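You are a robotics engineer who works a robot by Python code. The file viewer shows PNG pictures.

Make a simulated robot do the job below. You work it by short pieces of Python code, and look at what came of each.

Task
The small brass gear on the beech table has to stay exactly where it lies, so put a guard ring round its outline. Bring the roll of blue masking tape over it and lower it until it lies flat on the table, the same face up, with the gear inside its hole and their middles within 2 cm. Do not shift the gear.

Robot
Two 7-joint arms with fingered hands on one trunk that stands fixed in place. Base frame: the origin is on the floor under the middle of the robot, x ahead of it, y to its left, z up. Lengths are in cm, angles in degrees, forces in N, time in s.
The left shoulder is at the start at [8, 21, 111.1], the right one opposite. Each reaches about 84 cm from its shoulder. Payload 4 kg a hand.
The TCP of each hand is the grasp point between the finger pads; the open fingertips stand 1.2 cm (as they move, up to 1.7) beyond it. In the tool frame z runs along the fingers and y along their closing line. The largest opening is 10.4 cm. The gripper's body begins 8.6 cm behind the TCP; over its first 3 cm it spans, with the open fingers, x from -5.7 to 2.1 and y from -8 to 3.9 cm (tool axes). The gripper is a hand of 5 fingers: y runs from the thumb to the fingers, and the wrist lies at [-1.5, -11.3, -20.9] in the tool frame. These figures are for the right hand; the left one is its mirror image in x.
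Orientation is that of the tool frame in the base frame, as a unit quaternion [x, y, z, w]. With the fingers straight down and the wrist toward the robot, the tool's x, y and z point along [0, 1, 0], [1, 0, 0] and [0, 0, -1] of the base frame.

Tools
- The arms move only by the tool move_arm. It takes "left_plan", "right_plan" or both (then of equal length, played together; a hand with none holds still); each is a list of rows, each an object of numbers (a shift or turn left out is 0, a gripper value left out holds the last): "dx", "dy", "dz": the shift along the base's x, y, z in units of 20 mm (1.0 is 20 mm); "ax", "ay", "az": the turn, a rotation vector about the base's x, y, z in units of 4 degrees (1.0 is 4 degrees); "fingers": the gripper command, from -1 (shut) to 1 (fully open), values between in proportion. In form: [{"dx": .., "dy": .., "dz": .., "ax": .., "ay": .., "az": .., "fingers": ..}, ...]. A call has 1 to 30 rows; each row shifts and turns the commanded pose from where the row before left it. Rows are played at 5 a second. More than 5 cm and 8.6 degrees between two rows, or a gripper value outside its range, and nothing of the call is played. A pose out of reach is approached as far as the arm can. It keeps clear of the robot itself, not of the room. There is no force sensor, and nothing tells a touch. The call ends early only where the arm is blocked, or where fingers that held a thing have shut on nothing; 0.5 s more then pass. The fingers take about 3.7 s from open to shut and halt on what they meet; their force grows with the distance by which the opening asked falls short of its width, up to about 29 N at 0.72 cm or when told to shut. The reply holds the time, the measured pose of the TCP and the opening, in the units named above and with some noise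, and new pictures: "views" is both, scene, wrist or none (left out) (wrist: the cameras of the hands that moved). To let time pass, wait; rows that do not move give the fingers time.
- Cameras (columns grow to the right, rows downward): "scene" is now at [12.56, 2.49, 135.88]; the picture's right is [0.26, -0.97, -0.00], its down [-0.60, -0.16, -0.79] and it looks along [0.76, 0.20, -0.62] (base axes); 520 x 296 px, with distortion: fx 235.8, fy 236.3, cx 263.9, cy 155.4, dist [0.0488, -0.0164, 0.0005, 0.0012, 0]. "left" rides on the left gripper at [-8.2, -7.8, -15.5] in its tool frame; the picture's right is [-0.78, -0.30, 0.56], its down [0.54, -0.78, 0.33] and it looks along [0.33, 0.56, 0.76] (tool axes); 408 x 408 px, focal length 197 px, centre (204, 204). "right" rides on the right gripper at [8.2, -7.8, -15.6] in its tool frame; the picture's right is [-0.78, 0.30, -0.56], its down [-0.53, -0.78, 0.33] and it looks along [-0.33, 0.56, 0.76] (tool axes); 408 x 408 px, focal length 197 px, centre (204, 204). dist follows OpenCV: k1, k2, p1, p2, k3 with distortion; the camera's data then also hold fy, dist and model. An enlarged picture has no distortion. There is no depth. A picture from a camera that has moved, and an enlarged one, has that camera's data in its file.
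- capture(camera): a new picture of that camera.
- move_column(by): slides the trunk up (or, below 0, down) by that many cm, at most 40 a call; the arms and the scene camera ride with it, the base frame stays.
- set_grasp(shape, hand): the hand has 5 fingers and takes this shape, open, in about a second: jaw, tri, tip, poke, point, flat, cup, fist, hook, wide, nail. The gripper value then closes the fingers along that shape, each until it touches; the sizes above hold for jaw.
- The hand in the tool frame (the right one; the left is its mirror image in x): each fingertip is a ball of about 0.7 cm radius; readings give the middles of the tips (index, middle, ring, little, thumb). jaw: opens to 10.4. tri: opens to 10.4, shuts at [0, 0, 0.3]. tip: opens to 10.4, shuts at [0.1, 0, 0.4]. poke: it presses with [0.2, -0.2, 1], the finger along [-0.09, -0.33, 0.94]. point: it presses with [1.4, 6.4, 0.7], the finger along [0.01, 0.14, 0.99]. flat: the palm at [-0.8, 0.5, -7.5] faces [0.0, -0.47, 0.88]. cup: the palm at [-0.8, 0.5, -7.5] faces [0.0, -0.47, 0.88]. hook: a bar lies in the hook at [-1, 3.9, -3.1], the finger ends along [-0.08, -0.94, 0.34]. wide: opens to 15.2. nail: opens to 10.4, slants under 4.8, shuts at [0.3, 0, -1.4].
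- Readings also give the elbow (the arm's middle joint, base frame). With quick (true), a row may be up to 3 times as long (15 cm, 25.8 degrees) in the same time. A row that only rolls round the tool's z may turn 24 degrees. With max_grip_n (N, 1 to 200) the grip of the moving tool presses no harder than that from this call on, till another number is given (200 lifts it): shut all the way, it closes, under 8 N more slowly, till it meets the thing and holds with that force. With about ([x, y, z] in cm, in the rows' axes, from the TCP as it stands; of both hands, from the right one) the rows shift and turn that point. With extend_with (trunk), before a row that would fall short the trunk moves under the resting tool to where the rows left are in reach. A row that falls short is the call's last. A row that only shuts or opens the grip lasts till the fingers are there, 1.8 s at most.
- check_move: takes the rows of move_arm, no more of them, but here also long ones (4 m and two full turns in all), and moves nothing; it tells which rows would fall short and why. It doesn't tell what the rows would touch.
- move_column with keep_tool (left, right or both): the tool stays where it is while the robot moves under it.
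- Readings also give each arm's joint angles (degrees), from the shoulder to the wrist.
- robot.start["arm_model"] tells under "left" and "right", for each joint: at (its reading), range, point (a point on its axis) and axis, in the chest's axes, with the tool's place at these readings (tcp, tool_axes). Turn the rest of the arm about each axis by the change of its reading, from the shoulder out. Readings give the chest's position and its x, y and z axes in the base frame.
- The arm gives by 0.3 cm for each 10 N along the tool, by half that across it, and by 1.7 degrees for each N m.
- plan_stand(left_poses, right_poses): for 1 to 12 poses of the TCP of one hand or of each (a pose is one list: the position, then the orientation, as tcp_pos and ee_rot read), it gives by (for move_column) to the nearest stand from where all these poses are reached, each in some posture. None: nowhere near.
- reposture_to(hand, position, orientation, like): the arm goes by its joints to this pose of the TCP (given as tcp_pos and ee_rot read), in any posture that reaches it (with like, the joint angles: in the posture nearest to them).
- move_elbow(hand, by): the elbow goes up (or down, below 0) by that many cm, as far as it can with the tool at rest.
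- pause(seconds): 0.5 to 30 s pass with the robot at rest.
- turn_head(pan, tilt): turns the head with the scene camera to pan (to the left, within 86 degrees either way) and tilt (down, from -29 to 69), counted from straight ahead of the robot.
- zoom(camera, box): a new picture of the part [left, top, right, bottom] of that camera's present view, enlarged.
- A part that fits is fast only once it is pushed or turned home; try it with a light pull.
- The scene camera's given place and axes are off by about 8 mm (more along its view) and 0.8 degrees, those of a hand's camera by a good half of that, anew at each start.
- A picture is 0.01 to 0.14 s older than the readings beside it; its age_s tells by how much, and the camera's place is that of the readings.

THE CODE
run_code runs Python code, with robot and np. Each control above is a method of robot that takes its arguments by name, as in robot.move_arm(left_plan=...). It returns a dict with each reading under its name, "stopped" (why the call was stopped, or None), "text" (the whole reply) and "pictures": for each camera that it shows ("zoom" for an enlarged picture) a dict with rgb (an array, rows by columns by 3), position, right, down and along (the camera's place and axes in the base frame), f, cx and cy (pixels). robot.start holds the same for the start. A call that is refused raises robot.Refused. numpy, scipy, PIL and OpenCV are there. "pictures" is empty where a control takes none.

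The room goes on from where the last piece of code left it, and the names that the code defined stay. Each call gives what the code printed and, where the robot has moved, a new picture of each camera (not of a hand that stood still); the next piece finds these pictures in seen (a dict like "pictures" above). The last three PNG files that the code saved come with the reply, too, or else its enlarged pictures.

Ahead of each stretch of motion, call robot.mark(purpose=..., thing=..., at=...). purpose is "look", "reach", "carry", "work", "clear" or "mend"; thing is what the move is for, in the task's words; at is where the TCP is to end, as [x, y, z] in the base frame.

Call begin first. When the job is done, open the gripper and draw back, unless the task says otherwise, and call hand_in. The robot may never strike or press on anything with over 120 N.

Request:
begin()

```text
The code runs in /workdir/runs/start0.
time_s: 0.0
left_tcp_pos: [54.99, 21.38, 95.26]
left_ee_rot: [0.707, 0.708, 0.0, -0.001]
left_finger_gap: 10.39
left_shape: jaw
left_fingertips: [[-0.65, 5.77, 0.34], [1.1, 5.87, 0.36], [2.78, 6.03, 0.06], [4.27, 5.69, -1.89], [-0.02, -5.93, 0.17]]
left_joint angles: [4.6, 48.6, -1.9, 99.6, 3.4, -111.0, -0.6]
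left_elbow: [28.96, 22.84, 90.02]
right_tcp_pos: [55.44, -20.81, 103.15]
right_ee_rot: [0.707, 0.707, -0.001, -0.001]
right_finger_gap: 10.38
right_shape: jaw
right_fingertips: [[0.64, 5.75, 0.29], [-1.07, 5.93, 0.38], [-2.89, 5.91, -0.01], [-4.27, 5.69, -1.86], [-0.03, -5.92, 0.21]]
right_joint angles: [-18.7, 67.8, 27.2, 93.8, -27.1, -115.5, -22.4]
right_elbow: [33.16, -11.5, 97.94]
trunk travel left (down, up): [-48.6, 35.4]
chest position: [0.35, -0.01, 111.22]
chest axes: [[1.0, -0.0002, -0.0031], [0.0002, 1.0, -0.0003], [0.0031, 0.0003, 1.0]]
head pan, tilt: [15.0, 37.9]
at 0 s; pictures: scene, right, left
```

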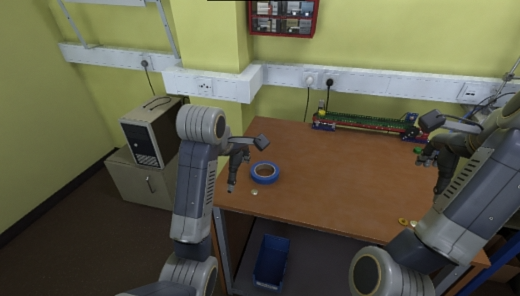

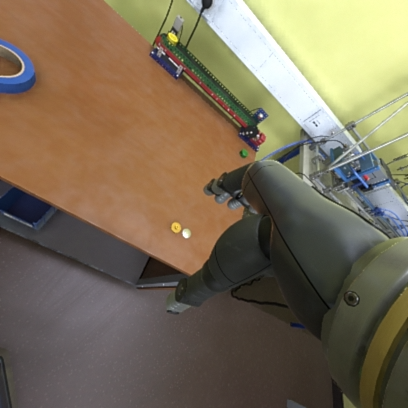

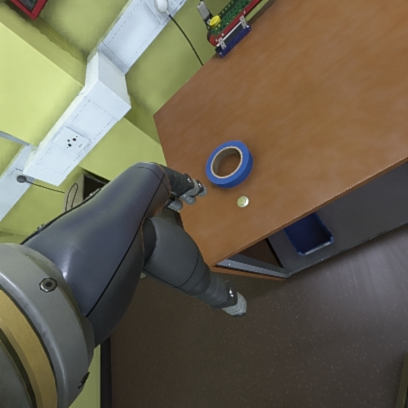

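```python
from PIL import Image
S=robot.start
print(S.keys())
for k,p in S['pictures'].items():
    print(k,{a:(b if a!='rgb' else b.shape) for a,b in p.items()})
print(S['arm_model'])
z1=robot.zoom(camera='scene',box=[230,145,300,205])
z2=robot.zoom(camera='left',box=[190,130,280,220])
z3=robot.zoom(camera='right',box=[150,200,210,260])
for z in (z1,z2,z3):
    print({a:(b if a!='rgb' else b.shape) for a,b in z['pictures']['zoom'].items()})
```

```text
dict_keys(['stopped', 'text', 'time_s', 'left_tcp_pos', 'left_ee_rot', 'left_finger_gap', 'left_shape', 'left_fingertips', 'left_joint angles', 'left_elbow', 'right_tcp_pos', 'right_ee_rot', 'right_finger_gap', 'right_shape', 'right_fingertips', 'right_joint angles', 'right_elbow', 'trunk travel left (down, up)', 'chest position', 'chest axes', 'head pan, tilt', 'pictures', 'arm_model'])
scene {'position': array([ 12.56,   2.49, 135.88]), 'right': array([ 2.594e-01, -9.658e-01, -5.000e-04]), 'down': array([-0.5959, -0.1596, -0.787 ]), 'along': array([ 0.76  ,  0.2045, -0.6169]), 'f': 235.8, 'cx': 263.9, 'cy': 155.4, 'fy': 236.3, 'dist': array([ 0.0488, -0.0164,  0.0005,  0.0012,  0.    ]), 'model': 'radial', 'age_s': 0.033, 'rgb': (296, 520, 3)}
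right {'position': array([ 47.71, -12.69, 118.58]), 'right': array([ 0.2959, -0.7754,  0.5578]), 'down': array([-0.7777, -0.5347, -0.3307]), 'along': array([ 0.5547, -0.336 , -0.7613]), 'f': 197.3, 'cx': 204.0, 'cy': 204.0, 'age_s': 0.033, 'rgb': (408, 408, 3)}
left {'position': array([ 47.22,  13.17, 110.7 ]), 'right': array([-0.2976, -0.7758, -0.5564]), 'down': array([-0.7773,  0.5352, -0.3307]), 'along': array([ 0.5543,  0.334 , -0.7623]), 'f': 197.3, 'cx': 204.0, 'cy': 204.0, 'age_s': 0.05, 'rgb': (408, 408, 3)}
{'left': {'at': [4.62, 48.56, -1.92, 99.6, 3.4, -111.01, -0.59], 'range': [[-107.0, 107.0], [-66.0, 124.0], [-147.0, 147.0], [2.0, 147.0], [-164.0, 164.0], [-115.0, 115.0], [-172.0, 172.0]], 'point': [[7.64, 20.97, 7.04], [7.66, 20.97, 0.04], [14.4, 21.52, -5.9], [28.82, 22.75, -21.25], [32.16, 22.71, -12.03], [42.88, 22.9, 5.32], [47.12, 22.9, -0.24]], 'axis': [[-0.0031, -0.0003, 1.0], [0.0806, -0.9967, 0.0], [-0.7492, -0.0606, 0.6595], [0.0585, -0.998, -0.0252], [-0.5254, -0.0093, -0.8508], [0.0081, -0.9999, 0.006], [-0.6058, -0.0001, 0.7956]], 'slides': [False, False, False, False, False, False, False], 'tcp': [54.33, 21.41, -15.54], 'tool_axes': [[0.0002, 1.0, 0.0003], [1.0, -0.0002, 0.005], [0.005, 0.0003, -1.0]]}, 'right': {'at': [-18.72, 67.82, 27.16, 93.82, -27.12, -115.53, -22.39], 'range': [[-107.0, 107.0], [-66.0, 124.0], [-147.0, 147.0], [2.0, 147.0], [-164.0, 164.0], [-115.0, 115.0], [-172.0, 172.0]], 'point': [[7.64, -21.03, 7.03], [7.66, -21.03, 0.03], [15.56, -18.35, -3.34], [33.08, -11.46, -12.86], [35.13, -15.31, -4.08], [43.34, -22.33, 13.22], [47.58, -22.33, 7.65]], 'axis': [[0.0031, 0.0003, -1.0], [0.321, -0.9471, 0.0007], [0.8781, 0.2974, -0.3747], [0.1237, -0.8978, -0.4226], [0.4026, -0.3439, 0.8483], [-0.3034, -0.9245, -0.2308], [0.6058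, -0.0002, -0.7956]], 'slides': [False, False, False, False, False, False, False], 'tcp': [54.79, -20.83, -7.64], 'tool_axes': [[0.0003, 1.0, 0.0], [1.0, -0.0003, 0.0051], [0.0051, -0.0001, -1.0]]}}
{'position': array([ 12.56,   2.49, 135.88]), 'right': array([ 2.594e-01, -9.658e-01, -5.000e-04]), 'down': array([-0.5959, -0.1596, -0.787 ]), 'along': array([ 0.76  ,  0.2045, -0.6169]), 'f': 1166.4, 'cx': 254.6, 'cy': 51.1, 'age_s': 0.033, 'rgb': (295, 520, 3)}
{'position': array([ 47.22,  13.17, 110.7 ]), 'right': array([-0.2976, -0.7758, -0.5564]), 'down': array([-0.7773,  0.5352, -0.3307]), 'along': array([ 0.5543,  0.334 , -0.7623]), 'f': 894.3, 'cx': 63.5, 'cy': 335.5, 'age_s': 0.05, 'rgb': (408, 408, 3)}
{'position': array([ 47.71, -12.69, 118.58]), 'right': array([ 0.2959, -0.7754,  0.5578]), 'down': array([-0.7777, -0.5347, -0.3307]), 'along': array([ 0.5547, -0.336 , -0.7613]), 'f': 1341.4, 'cx': 367.2, 'cy': 27.2, 'age_s': 0.033, 'rgb': (408, 408, 3)}
at 0 s; pictures: 002_zoom.png, 003_zoom.png, 004_zoom.png
```

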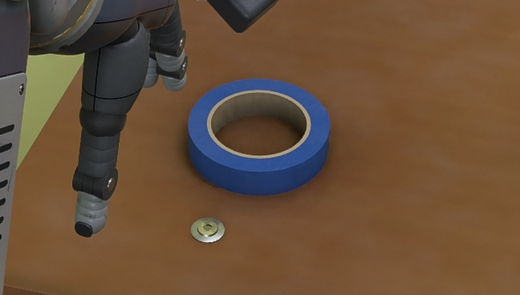

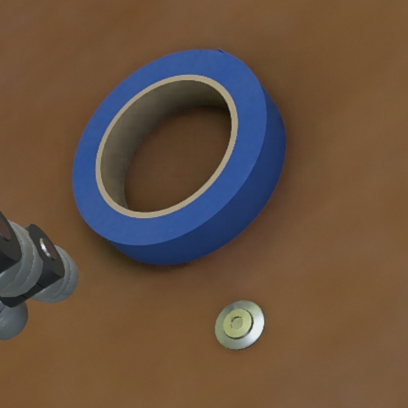

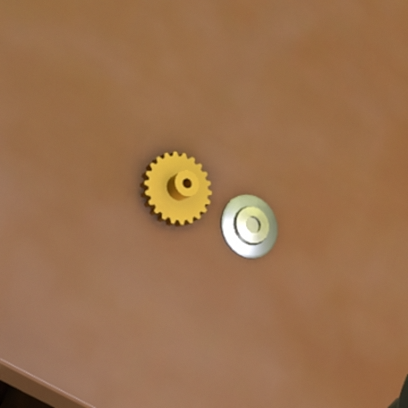

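```python
z4=robot.zoom(camera='scene',box=[385,207,435,237])
z5=robot.zoom(camera='right',box=[210,110,290,190])
z6=robot.zoom(camera='scene',box=[210,90,520,270])
```

```text
at 0 s; pictures: 005_zoom.png, 006_zoom.png, 007_zoom.png
```

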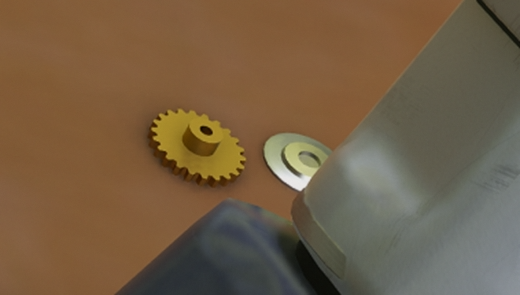

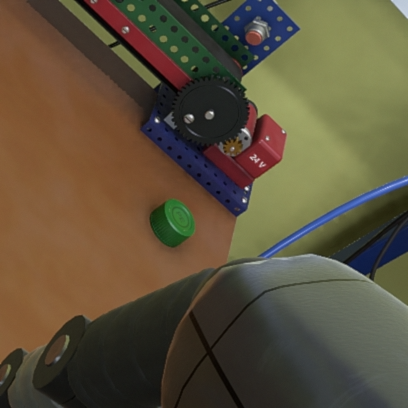

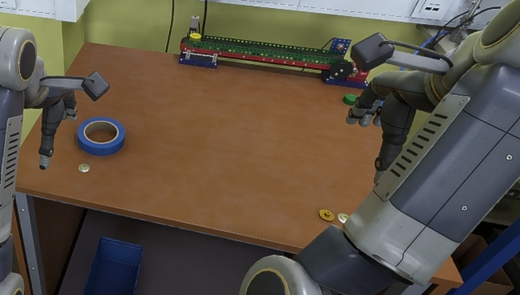

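```python
import cv2
def P(z): return z['pictures']['zoom']
def ray(p,u,v):
    if 'dist' in p and p.get('dist') is not None:
        K=np.array([[p['f'],0,p['cx']],[0,p.get('fy',p['f']),p['cy']],[0,0,1]])
        x,y=cv2.undistortPoints(np.array([[[u,v]]],float),K,np.array(p['dist']))[0,0]
    else:
        x=(u-p['cx'])/p['f'];y=(v-p['cy'])/p['f']
    d=p['along']+x*p['right']+y*p['down']
    return np.array(p['position']),d/np.linalg.norm(d)
def tri(*rs):
    A=np.zeros((3,3));b=np.zeros(3)
    for o,d in rs:
        M=np.eye(3)-np.outer(d,d);A+=M;b+=M@o
    X=np.linalg.solve(A,b)
    return X,[np.linalg.norm(np.cross(X-o,d)) for o,d in rs]
def onz(p,u,v,z):
    o,d=ray(p,u,v);return o+d*(z-o[2])/d[2]
def proj(p,X):
    X=np.atleast_2d(X)-p['position']
    zc=X@p['along'];x=X@p['right']/zc;y=X@p['down']/zc
    if 'dist' in p and p.get('dist') is not None:
        k1,k2,p1,p2,k3=p['dist'];r2=x*x+y*y;s=1+k1*r2+k2*r2*r2+k3*r2**3
        x,y=x*s+2*p1*x*y+p2*(r2+2*x*x),y*s+p1*(r2+2*y*y)+2*p2*x*y
    return np.stack([p['cx']+p['f']*x,p['cy']+p.get('fy',p['f'])*y],1)
np.set_printoptions(precision=2,suppress=True)
print('disc1',tri(ray(P(z1),207.5,228),ray(P(z2),237,322)))
print('roll top',tri(ray(P(z1),259,124),ray(P(z2),167,146)))
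print('gear hub',tri(ray(P(z4),206,130),ray(P(z3),187,183)))
print('disc2',tri(ray(P(z4),309,159),ray(P(z3),253.5,225)))
z7=robot.zoom(camera='right',box=[0,30,70,100])
z8=robot.zoom(camera='right',box=[163,213,199,249])
z9=robot.zoom(camera='left',box=[225,184,261,220])
```

```text
disc1 (array([69.98, 21.31, 71.83]), [np.float64(0.2695549729341486), np.float64(0.2695549729341327)])
roll top (array([79.6 , 19.76, 74.52]), [np.float64(0.4432214485888456), np.float64(0.4432214485888537)])
gear hub (array([ 70.13, -28.25,  72.38]), [np.float64(0.03803191270606217), np.float64(0.03803191270605757)])
disc2 (array([ 70.45, -31.77,  71.61]), [np.float64(0.05102522294824377), np.float64(0.051025222948234986)])
at 0 s; pictures: 008_zoom.png, 009_zoom.png, 010_zoom.png
```

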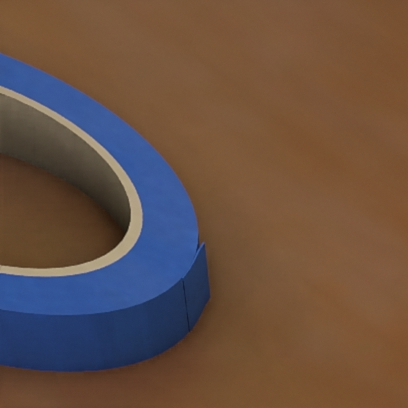

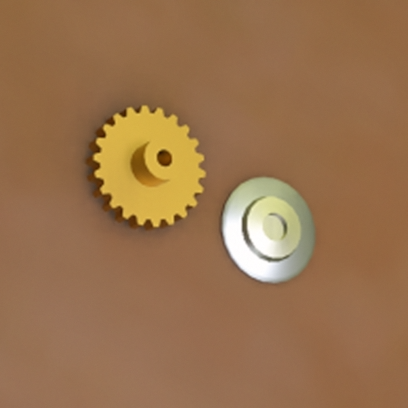

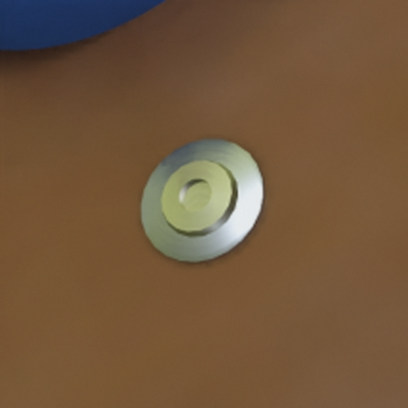

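```python
from scipy.optimize import least_squares
def hsv(p): return cv2.cvtColor(p['rgb'].astype(np.uint8),cv2.COLOR_RGB2HSV)
def bluemask(p):
    r=p['rgb'].astype(float)
    return ((r[...,2]-r[...,0])>8).astype(np.uint8)
def fitc(pts):
    pts=np.array(pts)[:,:2]
    c0=pts.mean(0);r0=np.linalg.norm(pts-c0,axis=1).mean()
    s=least_squares(lambda q:np.linalg.norm(pts-q[:2],axis=1)-q[2],[*c0,r0],loss='soft_l1',f_scale=0.05)
    return s.x,np.std(s.fun)
def rollcont(p):
    h=hsv(p)
    r=p['rgb'].astype(float)
    m=(((r[...,2]-r[...,0])>14)).astype(np.uint8)
    cs,hi=cv2.findContours(m,cv2.RETR_CCOMP,cv2.CHAIN_APPROX_NONE)
    i=max(range(len(cs)),key=lambda k:cv2.contourArea(cs[k]))
    ch=[k for k in range(len(cs)) if hi[0][k][3]==i]
    j=max(ch,key=lambda k:cv2.contourArea(cs[k]))
    return cs[i][:,0].astype(float),cs[j][:,0].astype(float)
th=np.linspace(0,2*np.pi,180,endpoint=False)
def circ(c,r,z): return np.stack([c[0]+r*np.cos(th),c[1]+r*np.sin(th),np.full_like(th,z)],1)
for name,p in (('scene',P(z1)),('left',P(z2))):
    o,i=rollcont(p)
    for zt in (73.5,74,74.5):
        c,s=fitc([onz(p,u,v,zt) for u,v in i])
        def res(q):
            pts=np.vstack([proj(p,circ(q[2:4],q[0],zt)),proj(p,circ(q[2:4],q[0],zt-q[1]))]).astype(np.float32)
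            hull=cv2.convexHull(pts)
            return [cv2.pointPolygonTest(hull,(float(u),float(v)),True) for u,v in o]
        f=least_squares(res,[5.5,2.4,c[0],c[1]],diff_step=1e-3,loss='soft_l1')
        print(name,zt,'core',c,round(s,3),'outer R,h,c',f.x,np.std(f.fun))
# gear & bolt
p=P(z8)
for zt in (71.3,71.8):
    bolt=[(221,220),(226,198),(240,183),(262,177),(285,183),(305,203),(315,235),(310,262),(295,278),(272,283),(248,275),(229,253)]
    print('bolt',fitc([onz(p,u,v,zt) for u,v in bolt]))
    g=[(144,106),(174,116),(197,141),(205,173),(194,205),(169,223),(140,223),(115,206),(97,175),(97,141),(117,115)]
    print('gear',fitc([onz(p,u,v,zt+0.4) for u,v in g]))
    print('hub',onz(p,163,158,zt+1.1))
p=P(z2)
inner=[(190,80),(222,94),(231,122),(219,166),(185,201),(145,212),(112,200),(101,168),(113,128),(150,91)]
print('inner',fitc([onz(p,u,v,74) for u,v in inner]))
```

```text
scene 73.5 core [80.5  20.46  4.18] 0.034 outer R,h,c [ 5.65  2.39 80.42 20.44] 0.38393233045912684
scene 74 core [79.96 20.32  4.15] 0.034 outer R,h,c [ 5.6   2.37 79.88 20.3 ] 0.383930062799614
scene 74.5 core [79.41 20.17  4.11] 0.034 outer R,h,c [ 5.56  2.35 79.33 20.16] 0.3839308356471007
left 73.5 core [81.14 19.77  4.43] 0.018 outer R,h,c [ 6.    2.63 81.12 19.77] 0.44015063892221323
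left 74 core [80.69 19.68  4.37] 0.018 outer R,h,c [ 5.92  2.59 80.67 19.68] 0.4401497398214918
left 74.5 core [80.23 19.59  4.31] 0.018 outer R,h,c [ 5.84  2.56 80.21 19.59] 0.44014953084830954
bolt (array([ 70.46, -31.8 ,   1.33]), np.float64(0.019477715059649483))
gear (array([ 70.12, -28.2 ,   1.45]), np.float64(0.011799755435654816))
hub [ 70.1  -28.18  72.4 ]
bolt (array([ 70.22, -31.6 ,   1.31]), np.float64(0.019271703090407172))
gear (array([ 69.88, -28.04,   1.43]), np.float64(0.011673872572119178))
hub [ 69.86 -28.01  72.9 ]
inner (array([80.62, 19.66,  4.  ]), np.float64(0.03213373799342325))
at 0 s; pictures: none, as the robot has not moved
```

```python
from scipy.spatial.transform import Rotation as Rot
R0=Rot.from_matrix(np.array([[0,1,0],[1,0,0],[0,0,-1]]).T)
def ori(yaw,tilt): return Rot.from_euler('z',yaw,degrees=True)*Rot.from_euler('y',-tilt,degrees=True)*R0
def pose(c,yaw,tilt,z,off=4.7):
    d=np.array([np.cos(np.radians(yaw)),np.sin(np.radians(yaw))])
    return [float(a) for a in [*(np.array(c)-off*d),z,*ori(yaw,tilt).as_quat()]]
for tilt in (0,8,10,12,14,16,18,20,25):
    try:
        r=robot.plan_stand(left_poses=[pose((80,20),0,tilt,73.5),pose((70,-29.5),-39,tilt,73.5),pose((70,-29.5),-39,tilt,78)])
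        print('L',tilt,r['text'])
    except robot.Refused as e: print(e)
for tilt in (15,20,25,30):
    r=robot.plan_stand(right_poses=[pose((80,20),30,tilt,73.5),pose((70,-29.5),0,tilt,73.5)])
    print('R',tilt,r['text'])
za=robot.zoom(camera='left',box=[150,160,220,230])
zb=robot.zoom(camera='left',box=[195,265,255,325])
zc=robot.zoom(camera='scene',box=[395,135,475,205])
```

```text
L 0 by: None
L 8 by: None
L 10 by: None
L 12 by: None
L 14 by: None
L 16 by: None
L 18 by: None
L 20 by: None
L 25 by: None
R 15 by: None
R 20 by: None
R 25 by: None
R 30 by: None
at 0 s; pictures: scene, 024_zoom.png, 025_zoom.png, 026_zoom.png
```

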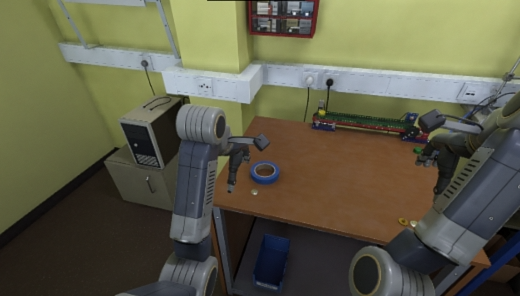

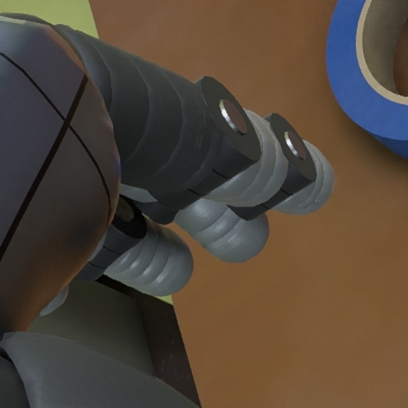

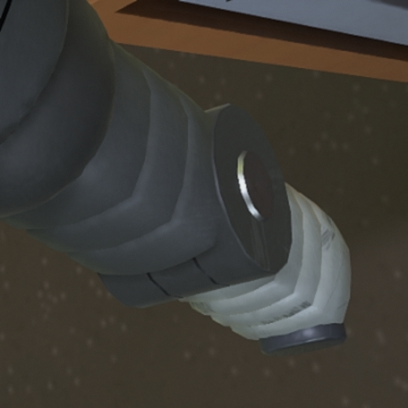

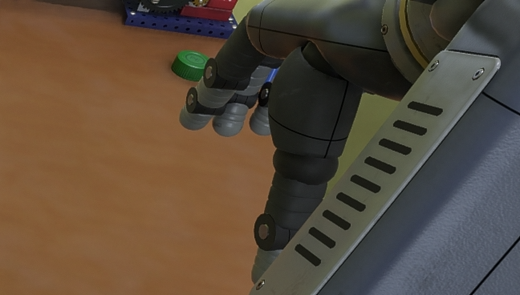

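```python
def ps(**k):
    try: return robot.plan_stand(**k)['text']
    except robot.Refused as e: return str(e)
for tilt in (0,10):
    print('L src',tilt,ps(left_poses=[pose((80,20),0,tilt,73.5)]))
for tilt in (15,20,25,30,35,40,50):
    print('L dst',tilt,ps(left_poses=[pose((70,-29.5),-39,tilt,73.5)]))
print('R dst',ps(right_poses=[pose((70,-29.5),0,0,73.5)]))
for c in ((72,0),(72,-5),(72,-10),(72,-15)):
    yl=np.degrees(np.arctan2(c[1]-21,c[0]-8)); yr=np.degrees(np.arctan2(c[1]+21,c[0]-8))
    print(c,ps(left_poses=[pose((80,20),0,0,73.5),pose(c,yl,0,73.5)],right_poses=[pose(c,yr,0,73.5),pose((70,-29.5),0,0,73.5)]))
sc=S['pictures']['scene']
for n,uv in dict(fl=(214,206),bl=(260,117),fr=(491,265),mid=(350,236)).items(): print(n,onz(sc,*uv,72))
```

```text
L src 0 by: -10.0
L src 10 by: -20.0
L dst 15 by: None
L dst 20 by: None
L dst 25 by: -20.0
L dst 30 by: -20.0
L dst 35 by: -20.0
L dst 40 by: -30.0
L dst 50 by: -30.0
R dst by: -10.0
(72, 0) by: -20.0
(72, -5) by: -20.0
(72, -10) by: -20.0
(72, -15) by: None
fl [59.64 32.95 72.  ]
bl [123.89  34.67  72.  ]
fr [ 60.96 -47.83  72.  ]
mid [ 59.83 -11.81  72.  ]
at 0 s; pictures: scene
```

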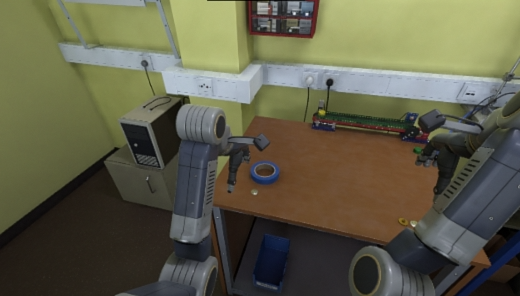

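```python
def row_between(p0,q0,p1,q1):
    d=(np.array(p1)-np.array(p0))/2
    a=(Rot.from_quat(q1)*Rot.from_quat(q0).inv()).as_rotvec(degrees=True)/4
    return dict(dx=float(d[0]),dy=float(d[1]),dz=float(d[2]),ax=float(a[0]),ay=float(a[1]),az=float(a[2]))
for D in (79.3,80):
  for tilt in (10,13,16,19,22):
    ps_=pose((8+D,21),0,tilt,94)
    r=robot.check_move(left_plan=[row_between(S['left_tcp_pos'],S['left_ee_rot'],ps_[:3],ps_[3:])])
    print(D,tilt,r['text'])
```

```text
79.3 10 every row is in reach
left fingertips at the last pose, as now bent (base frame): [[88.2, 20.4, 94.8], [88.3, 22.1, 94.7], [88.3, 23.8, 95.1], [87.7, 25.3, 96.9], [76.6, 21.1, 92.8]]
79.3 13 every row is in reach
left fingertips at the last pose, as now bent (base frame): [[88.1, 20.4, 95.1], [88.3, 22.1, 95.0], [88.3, 23.8, 95.4], [87.6, 25.3, 97.2], [76.7, 21.1, 92.5]]
79.3 16 every row is in reach
left fingertips at the last pose, as now bent (base frame): [[88.1, 20.4, 95.3], [88.2, 22.1, 95.3], [88.2, 23.8, 95.7], [87.4, 25.3, 97.4], [76.8, 21.1, 92.2]]
79.3 19 every row is in reach
left fingertips at the last pose, as now bent (base frame): [[88.0, 20.4, 95.6], [88.1, 22.1, 95.6], [88.1, 23.8, 96.0], [87.2, 25.3, 97.7], [76.9, 21.1, 91.9]]
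79.3 22 every row is in reach
left fingertips at the last pose, as now bent (base frame): [[87.9, 20.4, 95.9], [88.0, 22.1, 95.9], [88.0, 23.8, 96.3], [87.0, 25.3, 97.9], [77.0, 21.1, 91.6]]
80 10 left hand would fall short: row 1 (row 1: joint 4 at its end (1 is at the shoulder); short by 0.4 cm and 0.0 degrees; no clear posture reaches the last pose from here; it does with the tool turned by [21.0, -21.0, 4.0] degrees about the base axes; with extend_with the robot looks for a place from which the rows are in reach)
left fingertips at the last pose, as now bent (base frame): [[88.9, 20.4, 94.8], [89.0, 22.1, 94.7], [89.0, 23.8, 95.1], [88.4, 25.3, 96.9], [77.3, 21.1, 92.8]]
80 13 every row is in reach
left fingertips at the last pose, as now bent (base frame): [[88.8, 20.4, 95.1], [89.0, 22.1, 95.0], [89.0, 23.8, 95.4], [88.3, 25.3, 97.2], [77.4, 21.1, 92.5]]
80 16 every row is in reach
left fingertips at the last pose, as now bent (base frame): [[88.8, 20.4, 95.3], [88.9, 22.1, 95.3], [88.9, 23.8, 95.7], [88.1, 25.3, 97.4], [77.5, 21.1, 92.2]]
80 19 every row is in reach
left fingertips at the last pose, as now bent (base frame): [[88.7, 20.4, 95.6], [88.8, 22.1, 95.6], [88.8, 23.8, 96.0], [87.9, 25.3, 97.7], [77.6, 21.1, 91.9]]
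80 22 every row is in reach
left fingertips at the last pose, as now bent (base frame): [[88.6, 20.4, 95.9], [88.7, 22.1, 95.9], [88.7, 23.8, 96.3], [87.7, 25.3, 97.9], [77.7, 21.1, 91.6]]
at 0 s; pictures: scene
```

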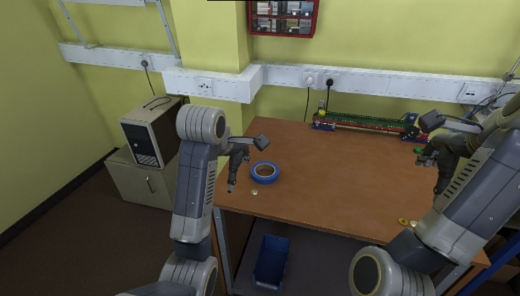

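```python
a=pose((80,20),0,15,100); b=pose((70,-29.5),-39,15,98); c=pose((70,-29.5),-39,15,93.5)
rp=[56,-50,110,*ori(10,15).as_quat()]
L=[row_between(S['left_tcp_pos'],S['left_ee_rot'],a[:3],a[3:]),row_between(a[:3],a[3:],b[:3],b[3:]),row_between(b[:3],b[3:],c[:3],c[3:])]
for rp in ([56,-50,110,*ori(10,15).as_quat()],[56,-50,110,*ori(0,10).as_quat()],[56,-50,108,*ori(0,0).as_quat()]):
    Rr=[row_between(S['right_tcp_pos'],S['right_ee_rot'],rp[:3],rp[3:]),{'dx':0},{'dx':0}]
    print(robot.check_move(left_plan=L,right_plan=Rr)['text'])
zd=robot.zoom(camera='scene',box=[420,200,520,296])
ze=robot.zoom(camera='right',box=[200,80,408,340])
zf=robot.zoom(camera='scene',box=[400,30,520,170])
```

```text
every row is in reach
left fingertips at the last pose, as now bent (base frame): [[70.2, -30.5, 94.8], [71.4, -29.3, 94.7], [72.4, -28.0, 95.1], [72.8, -26.3, 96.8], [61.8, -22.9, 91.8]]
right fingertips at the last pose, as now bent (base frame): [[61.4, -48.4, 111.3], [61.8, -50.1, 111.2], [62.0, -51.8, 111.6], [61.5, -53.4, 113.4], [50.3, -51.0, 108.3]]
every row is in reach
left fingertips at the last pose, as now bent (base frame): [[70.2, -30.5, 94.8], [71.4, -29.3, 94.7], [72.4, -28.0, 95.1], [72.8, -26.3, 96.8], [61.8, -22.9, 91.8]]
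right fingertips at the last pose, as now bent (base frame): [[61.6, -49.4, 110.8], [61.8, -51.1, 110.7], [61.7, -52.8, 111.1], [61.1, -54.3, 112.9], [50.1, -50.0, 108.8]]
every row is in reach
left fingertips at the last pose, as now bent (base frame): [[70.2, -30.5, 94.8], [71.4, -29.3, 94.7], [72.4, -28.0, 95.1], [72.8, -26.3, 96.8], [61.8, -22.9, 91.8]]
right fingertips at the last pose, as now bent (base frame): [[61.7, -49.4, 107.8], [61.8, -51.1, 107.7], [61.8, -52.8, 108.1], [61.6, -54.3, 110.0], [50.0, -50.0, 107.8]]
at 0 s; pictures: scene, 057_zoom.png, 058_zoom.png, 059_zoom.png
```

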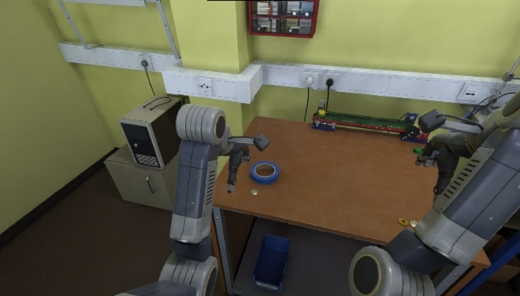

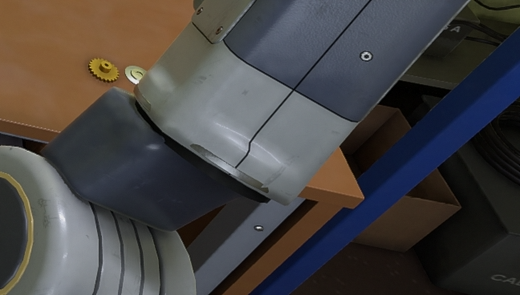

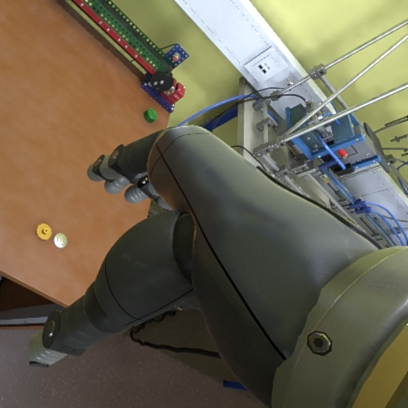

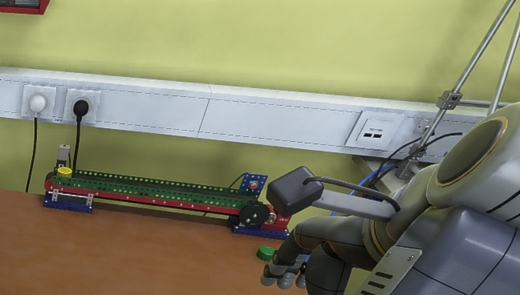

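```python
rc=S['pictures']['right']
for z in (0,20,40,60,80):
    print(z,onz(P(zd),400,190,z),onz(P(ze),228,384,z))
zg=robot.zoom(camera='right',box=[220,260,340,380])
for z in (72,80,90):
    print('bench corner',z,onz(P(ze),240,80,z),onz(P(zf),352,160,z),onz(P(ze),238,145,z))
print(tri(ray(P(ze),240,80),ray(P(zf),352,160)))
```

```text
0 [ 119.06 -111.85    0.  ] [  83.2  -181.76    0.  ]
20 [103.39 -95.02  20.  ] [  77.21 -153.24   20.  ]
40 [ 87.71 -78.19  40.  ] [  71.23 -124.73   40.  ]
60 [ 72.03 -61.36  60.  ] [ 65.24 -96.21  60.  ]
80 [ 56.36 -44.53  80.  ] [ 59.26 -67.7   80.  ]
bench corner 72 [173.84 -78.95  72.  ] [165.35 -73.61  72.  ] [135.23 -79.31  72.  ]
bench corner 80 [152.18 -67.57  80.  ] [146.21 -64.08  80.  ] [120.2  -67.87  80.  ]
bench corner 90 [125.1  -53.35  90.  ] [122.29 -52.17  90.  ] [101.41 -53.57  90.  ]
(array([109.27, -45.36,  95.65]), [np.float64(0.3209845145241533), np.float64(0.32098451452413934)])
at 0 s; pictures: 061_zoom.png
```

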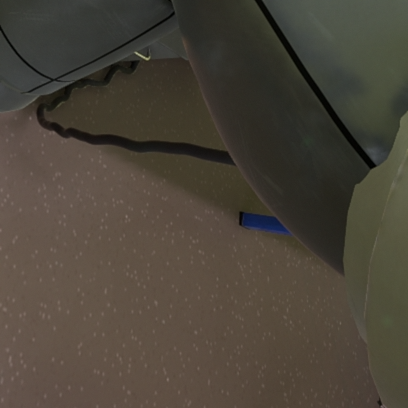

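```python
state=dict(S)
def upd(r):
    for k,v in r.items():
        if k!='pictures': state[k]=v
    return r
def cur(h): return np.array(state[h+'_tcp_pos']),Rot.from_quat(state[h+'_ee_rot'])
def g2f(g): return float(np.clip(g/10.4*2-1,-1,1))
def rows_from(ps,Rs,fs=None):
    out=[]
    for i in range(1,len(ps)):
        r=row_between(ps[i-1],Rs[i-1].as_quat(),ps[i],Rs[i].as_quat())
        if fs is not None: r['fingers']=float(fs[i])
        out.append(r)
    return out
def ease(n):
    t=np.linspace(0,1,n+1); return t*t*(3-2*t)
def line(h,p1,R1,n,g0=None,g1=None):
    p0,Ra=cur(h); s=ease(n); rv=(R1*Ra.inv()).as_rotvec()
    ps=[p0+(np.array(p1)-p0)*k for k in s]; Rs=[Rot.from_rotvec(rv*k)*Ra for k in s]
    fs=None if g1 is None else np.linspace(g2f(g0),g2f(g1),n+1)
    return rows_from(ps,Rs,fs)
# reference zooms from the start poses, for later triangulation
ref={'L0_roll':P(robot.zoom(camera='left',box=[198,132,262,196])),'L0_bolt':P(z9),'R0_gear':P(z8)}
pre=pose((80,20),-5,15,99.5)
robot.mark(purpose='reach',thing='roll of blue masking tape',at=[pre[0],pre[1],80.5])
r=upd(robot.set_grasp(shape='tri',hand='left'))
r=upd(robot.move_arm(left_plan=line('left',pre[:3],ori(-5,15),12,10.4,4.6),right_plan=line('right',[59,-49,110],ori(10,10),12)))
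print(r['text'])
```

```text
time_s: 4.4
left_tcp_pos: [75.18, 20.27, 99.47]
left_ee_rot: [0.732, 0.67, 0.086, 0.095]
left_finger_gap: 4.54
left_shape: tri
left_fingertips: [[-0.84, 3.13, 0.41], [0.91, 3.07, 0.33], [2.53, -0.7, -5.53], [3.68, -0.8, -6.07], [-0.02, -3.14, 0.25]]
left_joint angles: [3.2, 68.6, -1.0, 56.3, 7.1, -73.2, -6.1]
left_elbow: [35.03, 22.49, 98.37]
right_tcp_pos: [58.78, -49.07, 110.1]
right_ee_rot: [0.641, 0.762, 0.067, 0.054]
right_finger_gap: 10.38
right_shape: jaw
right_fingertips: [[0.64, 5.75, 0.29], [-1.07, 5.93, 0.38], [-2.89, 5.91, -0.01], [-4.27, 5.69, -1.86], [-0.03, -5.92, 0.21]]
right_joint angles: [22.8, 90.0, 41.1, 54.9, -9.0, -106.1, -52.4]
right_elbow: [36.11, -31.33, 109.73]
left joints allow a turn about the tool's z of: [60.0, -80.0]
right joints allow a turn about the tool's z of: [140.0, -40.0]
trunk travel left (down, up): [-48.6, 35.4]
chest position: [0.43, -0.16, 110.95]
chest axes: [[1.0, 0.0, -0.0036], [0.0, 1.0, 0.0007], [0.0036, -0.0007, 1.0]]
head pan, tilt: [15.0, 37.9]
at 4 s; pictures: scene, right, left, 062_zoom.png
```

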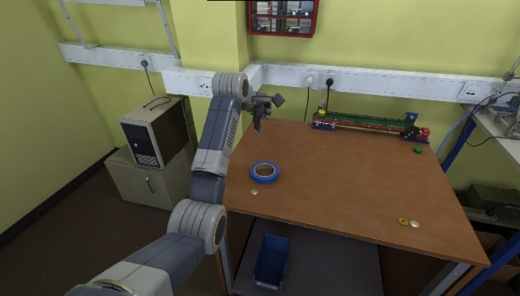

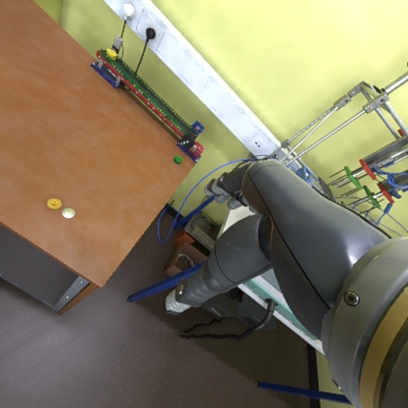

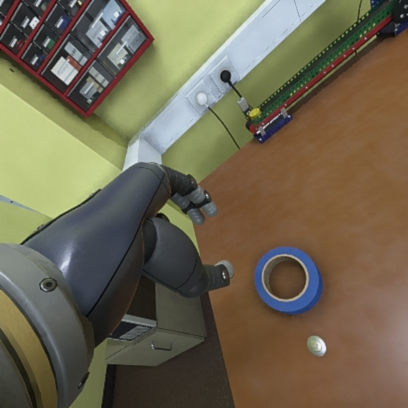

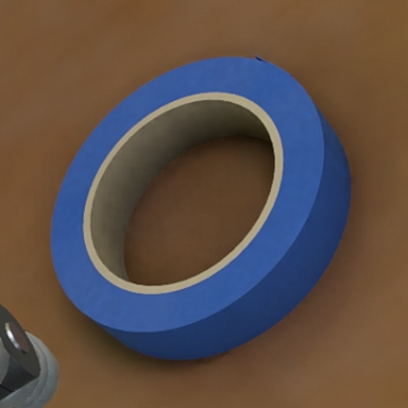

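```python
def zoomat(cam,X,half,view=None):
    v=view if view is not None else robot.capture(camera=cam)['pictures'][cam]
    u,w=proj(v,np.array(X,float))[0]
    H,W=v['rgb'].shape[:2]; hx=half*W/H
    u=np.clip(u,hx,W-hx);w=np.clip(w,half,H-half)
    return P(robot.zoom(camera=cam,box=[int(round(u-hx)),int(round(w-half)),int(round(u+hx)),int(round(w+half))]))
seen1=dict(seen)
ref['S1_gear']=zoomat('scene',[70,-30,72],14,seen['scene'])
ref['S1_bolt']=zoomat('scene',[70,21.3,72],14,seen['scene'])
ref['S1_roll']=zoomat('scene',[80,20,73.5],20,seen['scene'])
ref['L1_roll']=zoomat('left',[80,20,73.5],44,seen['left'])
ref['L1_bolt']=zoomat('left',[70,21.3,72],20,seen['left'])
ref['R1_gear']=zoomat('right',[70,-30,72],24,seen['right'])
print('near leg foot',onz(seen['right'],129,299,0),'far',onz(seen['right'],258,384,0))
print('bench edge',[onz(seen['right'],262,305,z) for z in (80,85,90)])
```

```text
near leg foot [ 82.   -70.18   0.  ] far [  82.54 -178.5     0.  ]
bench edge [array([ 78.54, -89.38,  80.  ]), array([ 74.99, -84.1 ,  85.  ]), array([ 71.44, -78.83,  90.  ])]
at 4 s; pictures: 069_zoom.png, 070_zoom.png, 071_zoom.png
```

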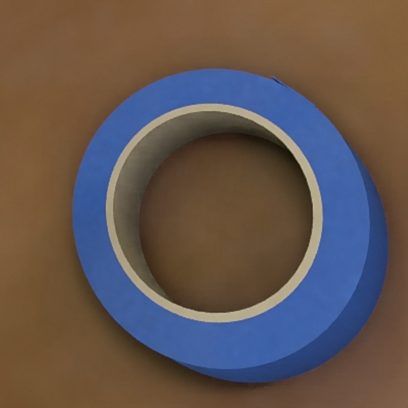

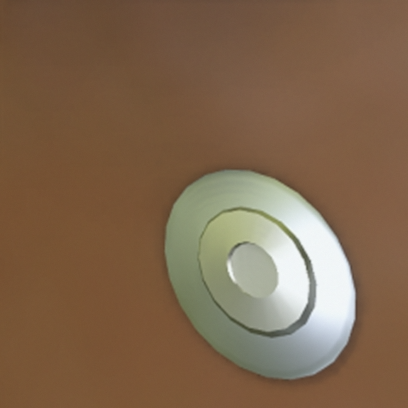

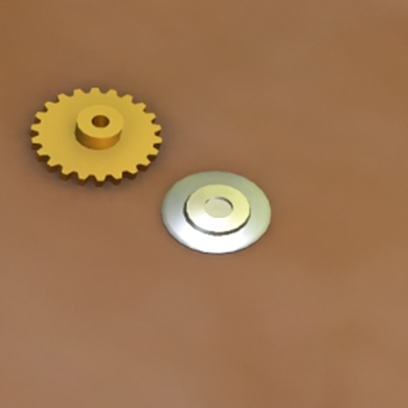

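```python
print('bolt1 L0-L1',tri(ray(ref['L0_bolt'],195,194),ray(ref['L1_bolt'],252,270)))
print('bolt2 R0-R1',tri(ray(ref['R0_gear'],275.5,226.5),ray(ref['R1_gear'],218.5,207.5)))
print('hub R0-R1',tri(ray(ref['R0_gear'],163.5,158),ray(ref['R1_gear'],100,121)))
for name in ('L0_roll','L1_roll','S1_roll'):
    p=ref[name];o,i=rollcont(p)
    for zt in (74,75,76,77):
        print(name,zt,fitc([onz(p,u,v,zt) for u,v in i]))
Image.fromarray(np.vstack([ref['S1_gear']['rgb'],ref['S1_bolt']['rgb']])).save('a.png')
print(ref['S1_gear']['rgb'].shape)
```

```text
bolt1 L0-L1 (array([68.69, 20.7 , 74.15]), [np.float64(0.09480719278445428), np.float64(0.09480719278445962)])
bolt2 R0-R1 (array([ 69.22, -30.77,  74.16]), [np.float64(0.019697543454008364), np.float64(0.019697543454025402)])
hub R0-R1 (array([ 68.9 , -27.36,  74.89]), [np.float64(0.005795447429876603), np.float64(0.005795447429880104)])
L0_roll 74 (array([80.66, 19.68,  4.35]), np.float64(0.014391618503394375))
L0_roll 75 (array([79.75, 19.5 ,  4.24]), np.float64(0.013999475780780684))
L0_roll 76 (array([78.84, 19.32,  4.12]), np.float64(0.013607333117524172))
L0_roll 77 (array([77.93, 19.15,  4.  ]), np.float64(0.01321519051039107))
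L1_roll 74 (array([79.65, 19.85,  4.35]), np.float64(0.010983704836647795))
L1_roll 75 (array([79.21, 19.68,  4.24]), np.float64(0.01069847874806188))
L1_roll 76 (array([78.78, 19.5 ,  4.13]), np.float64(0.01041325370735313))
L1_roll 77 (array([78.35, 19.33,  4.02]), np.float64(0.010128029652817548))
S1_roll 74 (array([79.94, 20.3 ,  4.13]), np.float64(0.029437992971744834))
S1_roll 75 (array([78.85, 20.01,  4.06]), np.float64(0.02896158688848164))
S1_roll 76 (array([77.76, 19.72,  4.  ]), np.float64(0.02848518396442847))
S1_roll 77 (array([76.67, 19.43,  3.93]), np.float64(0.028008784177980132))
(295, 520, 3)
at 4 s; pictures: a.png
```

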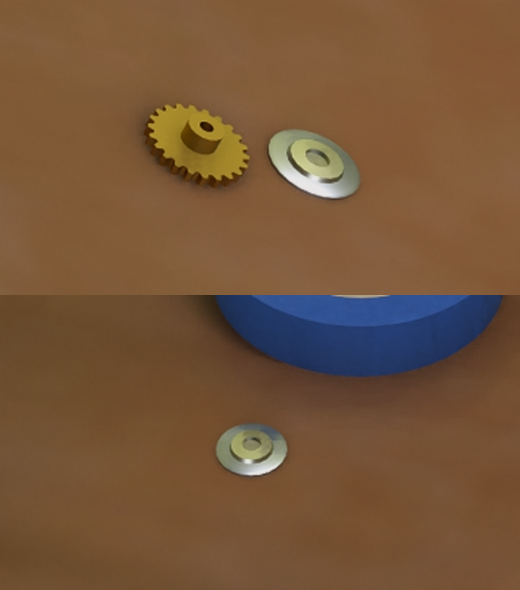

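```python
robot.mark(purpose='reach',thing='roll of blue masking tape',at=[75.2,20.3,83.0])
r=upd(robot.move_column(by=-16.5))
print(r['text'])
vl=robot.capture(camera='left')['pictures']['left']; vr=robot.capture(camera='right')['pictures']['right']; vs=robot.capture(camera='scene')['pictures']['scene']
st2=dict(state)
ref['S2_gear']=zoomat('scene',[69,-29,74],14,vs)
ref['S2_roll']=zoomat('scene',[76,20,78],34,vs)
ref['L2_bolt']=zoomat('left',[68.7,20.7,74],24,vl)
ref['L2_roll']=zoomat('left',[78.8,19.4,75.5],72,vl)
ref['R2_gear']=zoomat('right',[69,-29,74],30,vr)
Image.fromarray(np.hstack([ref['L2_bolt']['rgb'],ref['L2_roll']['rgb'],ref['R2_gear']['rgb']])).save('a.png')
Image.fromarray(np.vstack([ref['S2_gear']['rgb'],ref['S2_roll']['rgb']])).save('b.png')
```

```text
time_s: 6.9
left_tcp_pos: [75.13, 20.45, 83.12]
left_ee_rot: [0.732, 0.669, 0.087, 0.096]
left_finger_gap: 4.54
left_shape: tri
left_fingertips: [[-0.84, 3.13, 0.41], [0.91, 3.07, 0.33], [2.53, -0.7, -5.53], [3.68, -0.8, -6.07], [-0.02, -3.14, 0.25]]
left_joint angles: [3.2, 68.6, -1.0, 56.4, 7.1, -73.2, -6.1]
left_elbow: [35.29, 22.74, 81.76]
right_tcp_pos: [58.8, -49.09, 93.64]
right_ee_rot: [0.641, 0.762, 0.067, 0.054]
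right_finger_gap: 10.38
right_shape: jaw
right_fingertips: [[0.64, 5.75, 0.29], [-1.07, 5.93, 0.38], [-2.89, 5.91, -0.01], [-4.27, 5.69, -1.86], [-0.03, -5.92, 0.21]]
right_joint angles: [22.6, 90.1, 41.3, 54.8, -9.3, -106.1, -52.5]
right_elbow: [36.11, -31.2, 93.51]
trunk travel left (down, up): [-32.1, 51.9]
chest position: [0.28, -0.13, 94.66]
chest axes: [[1.0, 0.0, -0.0034], [0.0, 1.0, 0.0007], [0.0034, -0.0007, 1.0]]
head pan, tilt: [15.0, 37.9]
at 7 s; pictures: scene, right, left, a.png, b.png
```

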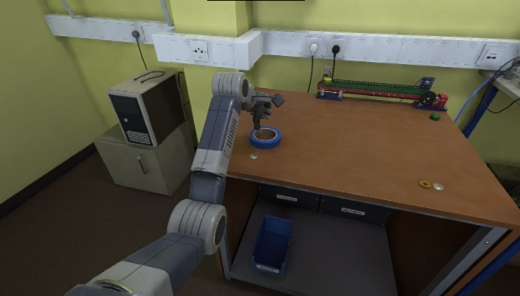

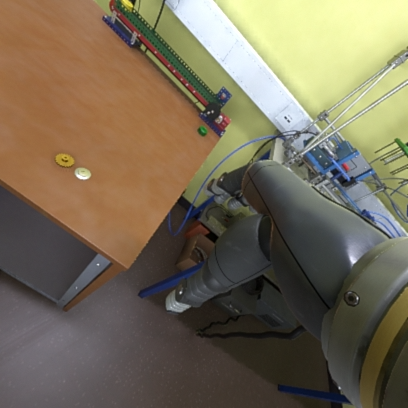

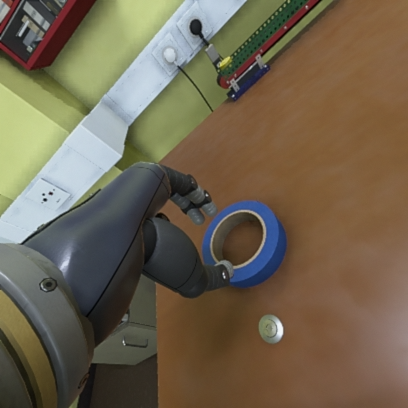

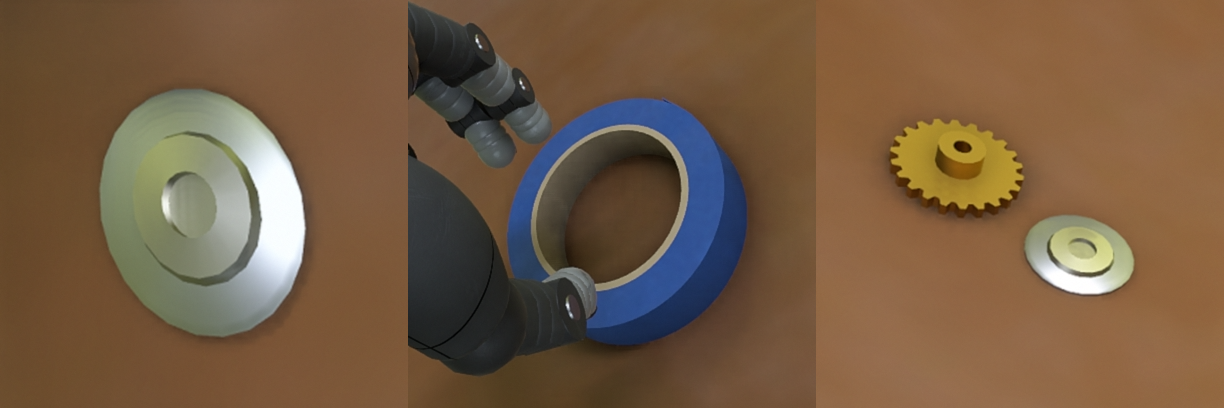

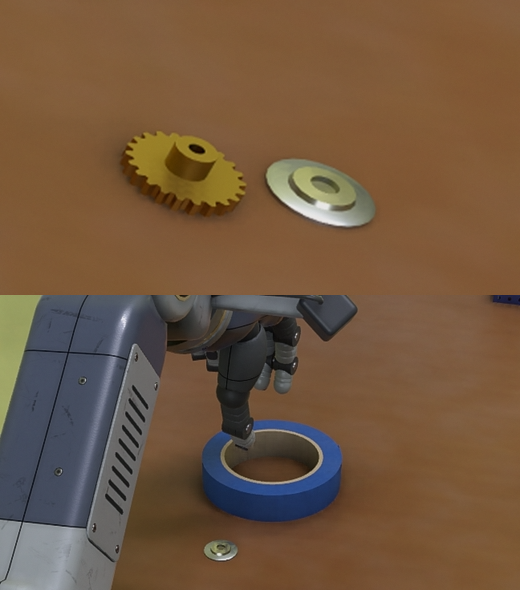

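```python
def tips(h,st=None):
    st=st or state
    return np.array(st[h+'_tcp_pos'])+Rot.from_quat(st[h+'_ee_rot']).apply(st[h+'_fingertips'])
def draw_tips(p,T,k=2):
    im=cv2.resize(p['rgb'].astype(np.uint8),None,fx=k,fy=k,interpolation=cv2.INTER_CUBIC)
    for t in T:
        d=t-p['position'];d/=np.linalg.norm(d);a=np.cross(d,[0,0,1]);a/=np.linalg.norm(a);b=np.cross(d,a)
        pts=proj(p,t+0.7*(np.outer(np.cos(th),a)+np.outer(np.sin(th),b)))*k
        cv2.polylines(im,[pts.round().astype(np.int32)],True,(255,0,0),1)
    return im
TL=tips('left');TR=tips('right')
ref['L2_f']=zoomat('left',TL[:2].mean(0),30,vl)
ref['L2_t']=zoomat('left',TL[4],30,vl)
ref['R2_f']=zoomat('right',TR[1],34,vr)
ref['S2_f']=zoomat('scene',TL[[0,1,4]].mean(0),22,vs)
Image.fromarray(np.hstack([draw_tips(ref['L2_f'],TL[:2]),draw_tips(ref['L2_t'],TL[4:])])).save('a.png')
Image.fromarray(draw_tips(ref['R2_f'],TR[:3])).save('b.png')
Image.fromarray(draw_tips(ref['S2_f'],TL[[0,1,4]])).save('c.png')
print(proj(ref['L2_f'],TL[:2])*2,proj(ref['L2_t'],TL[4])*2,proj(ref['R2_f'],TR[:3])*2,proj(ref['S2_f'],TL[[0,1,4]])*2)
```

```text
[[498.37 343.52]
 [323.52 462.17]] [[410.24 409.4 ]] [[274.   325.5 ]
 [407.51 413.28]
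 [570.05 501.68]] [[582.66 236.83]
 [512.51 224.1 ]
 [457.33 408.79]]
at 7 s; pictures: a.png, b.png, c.png
```

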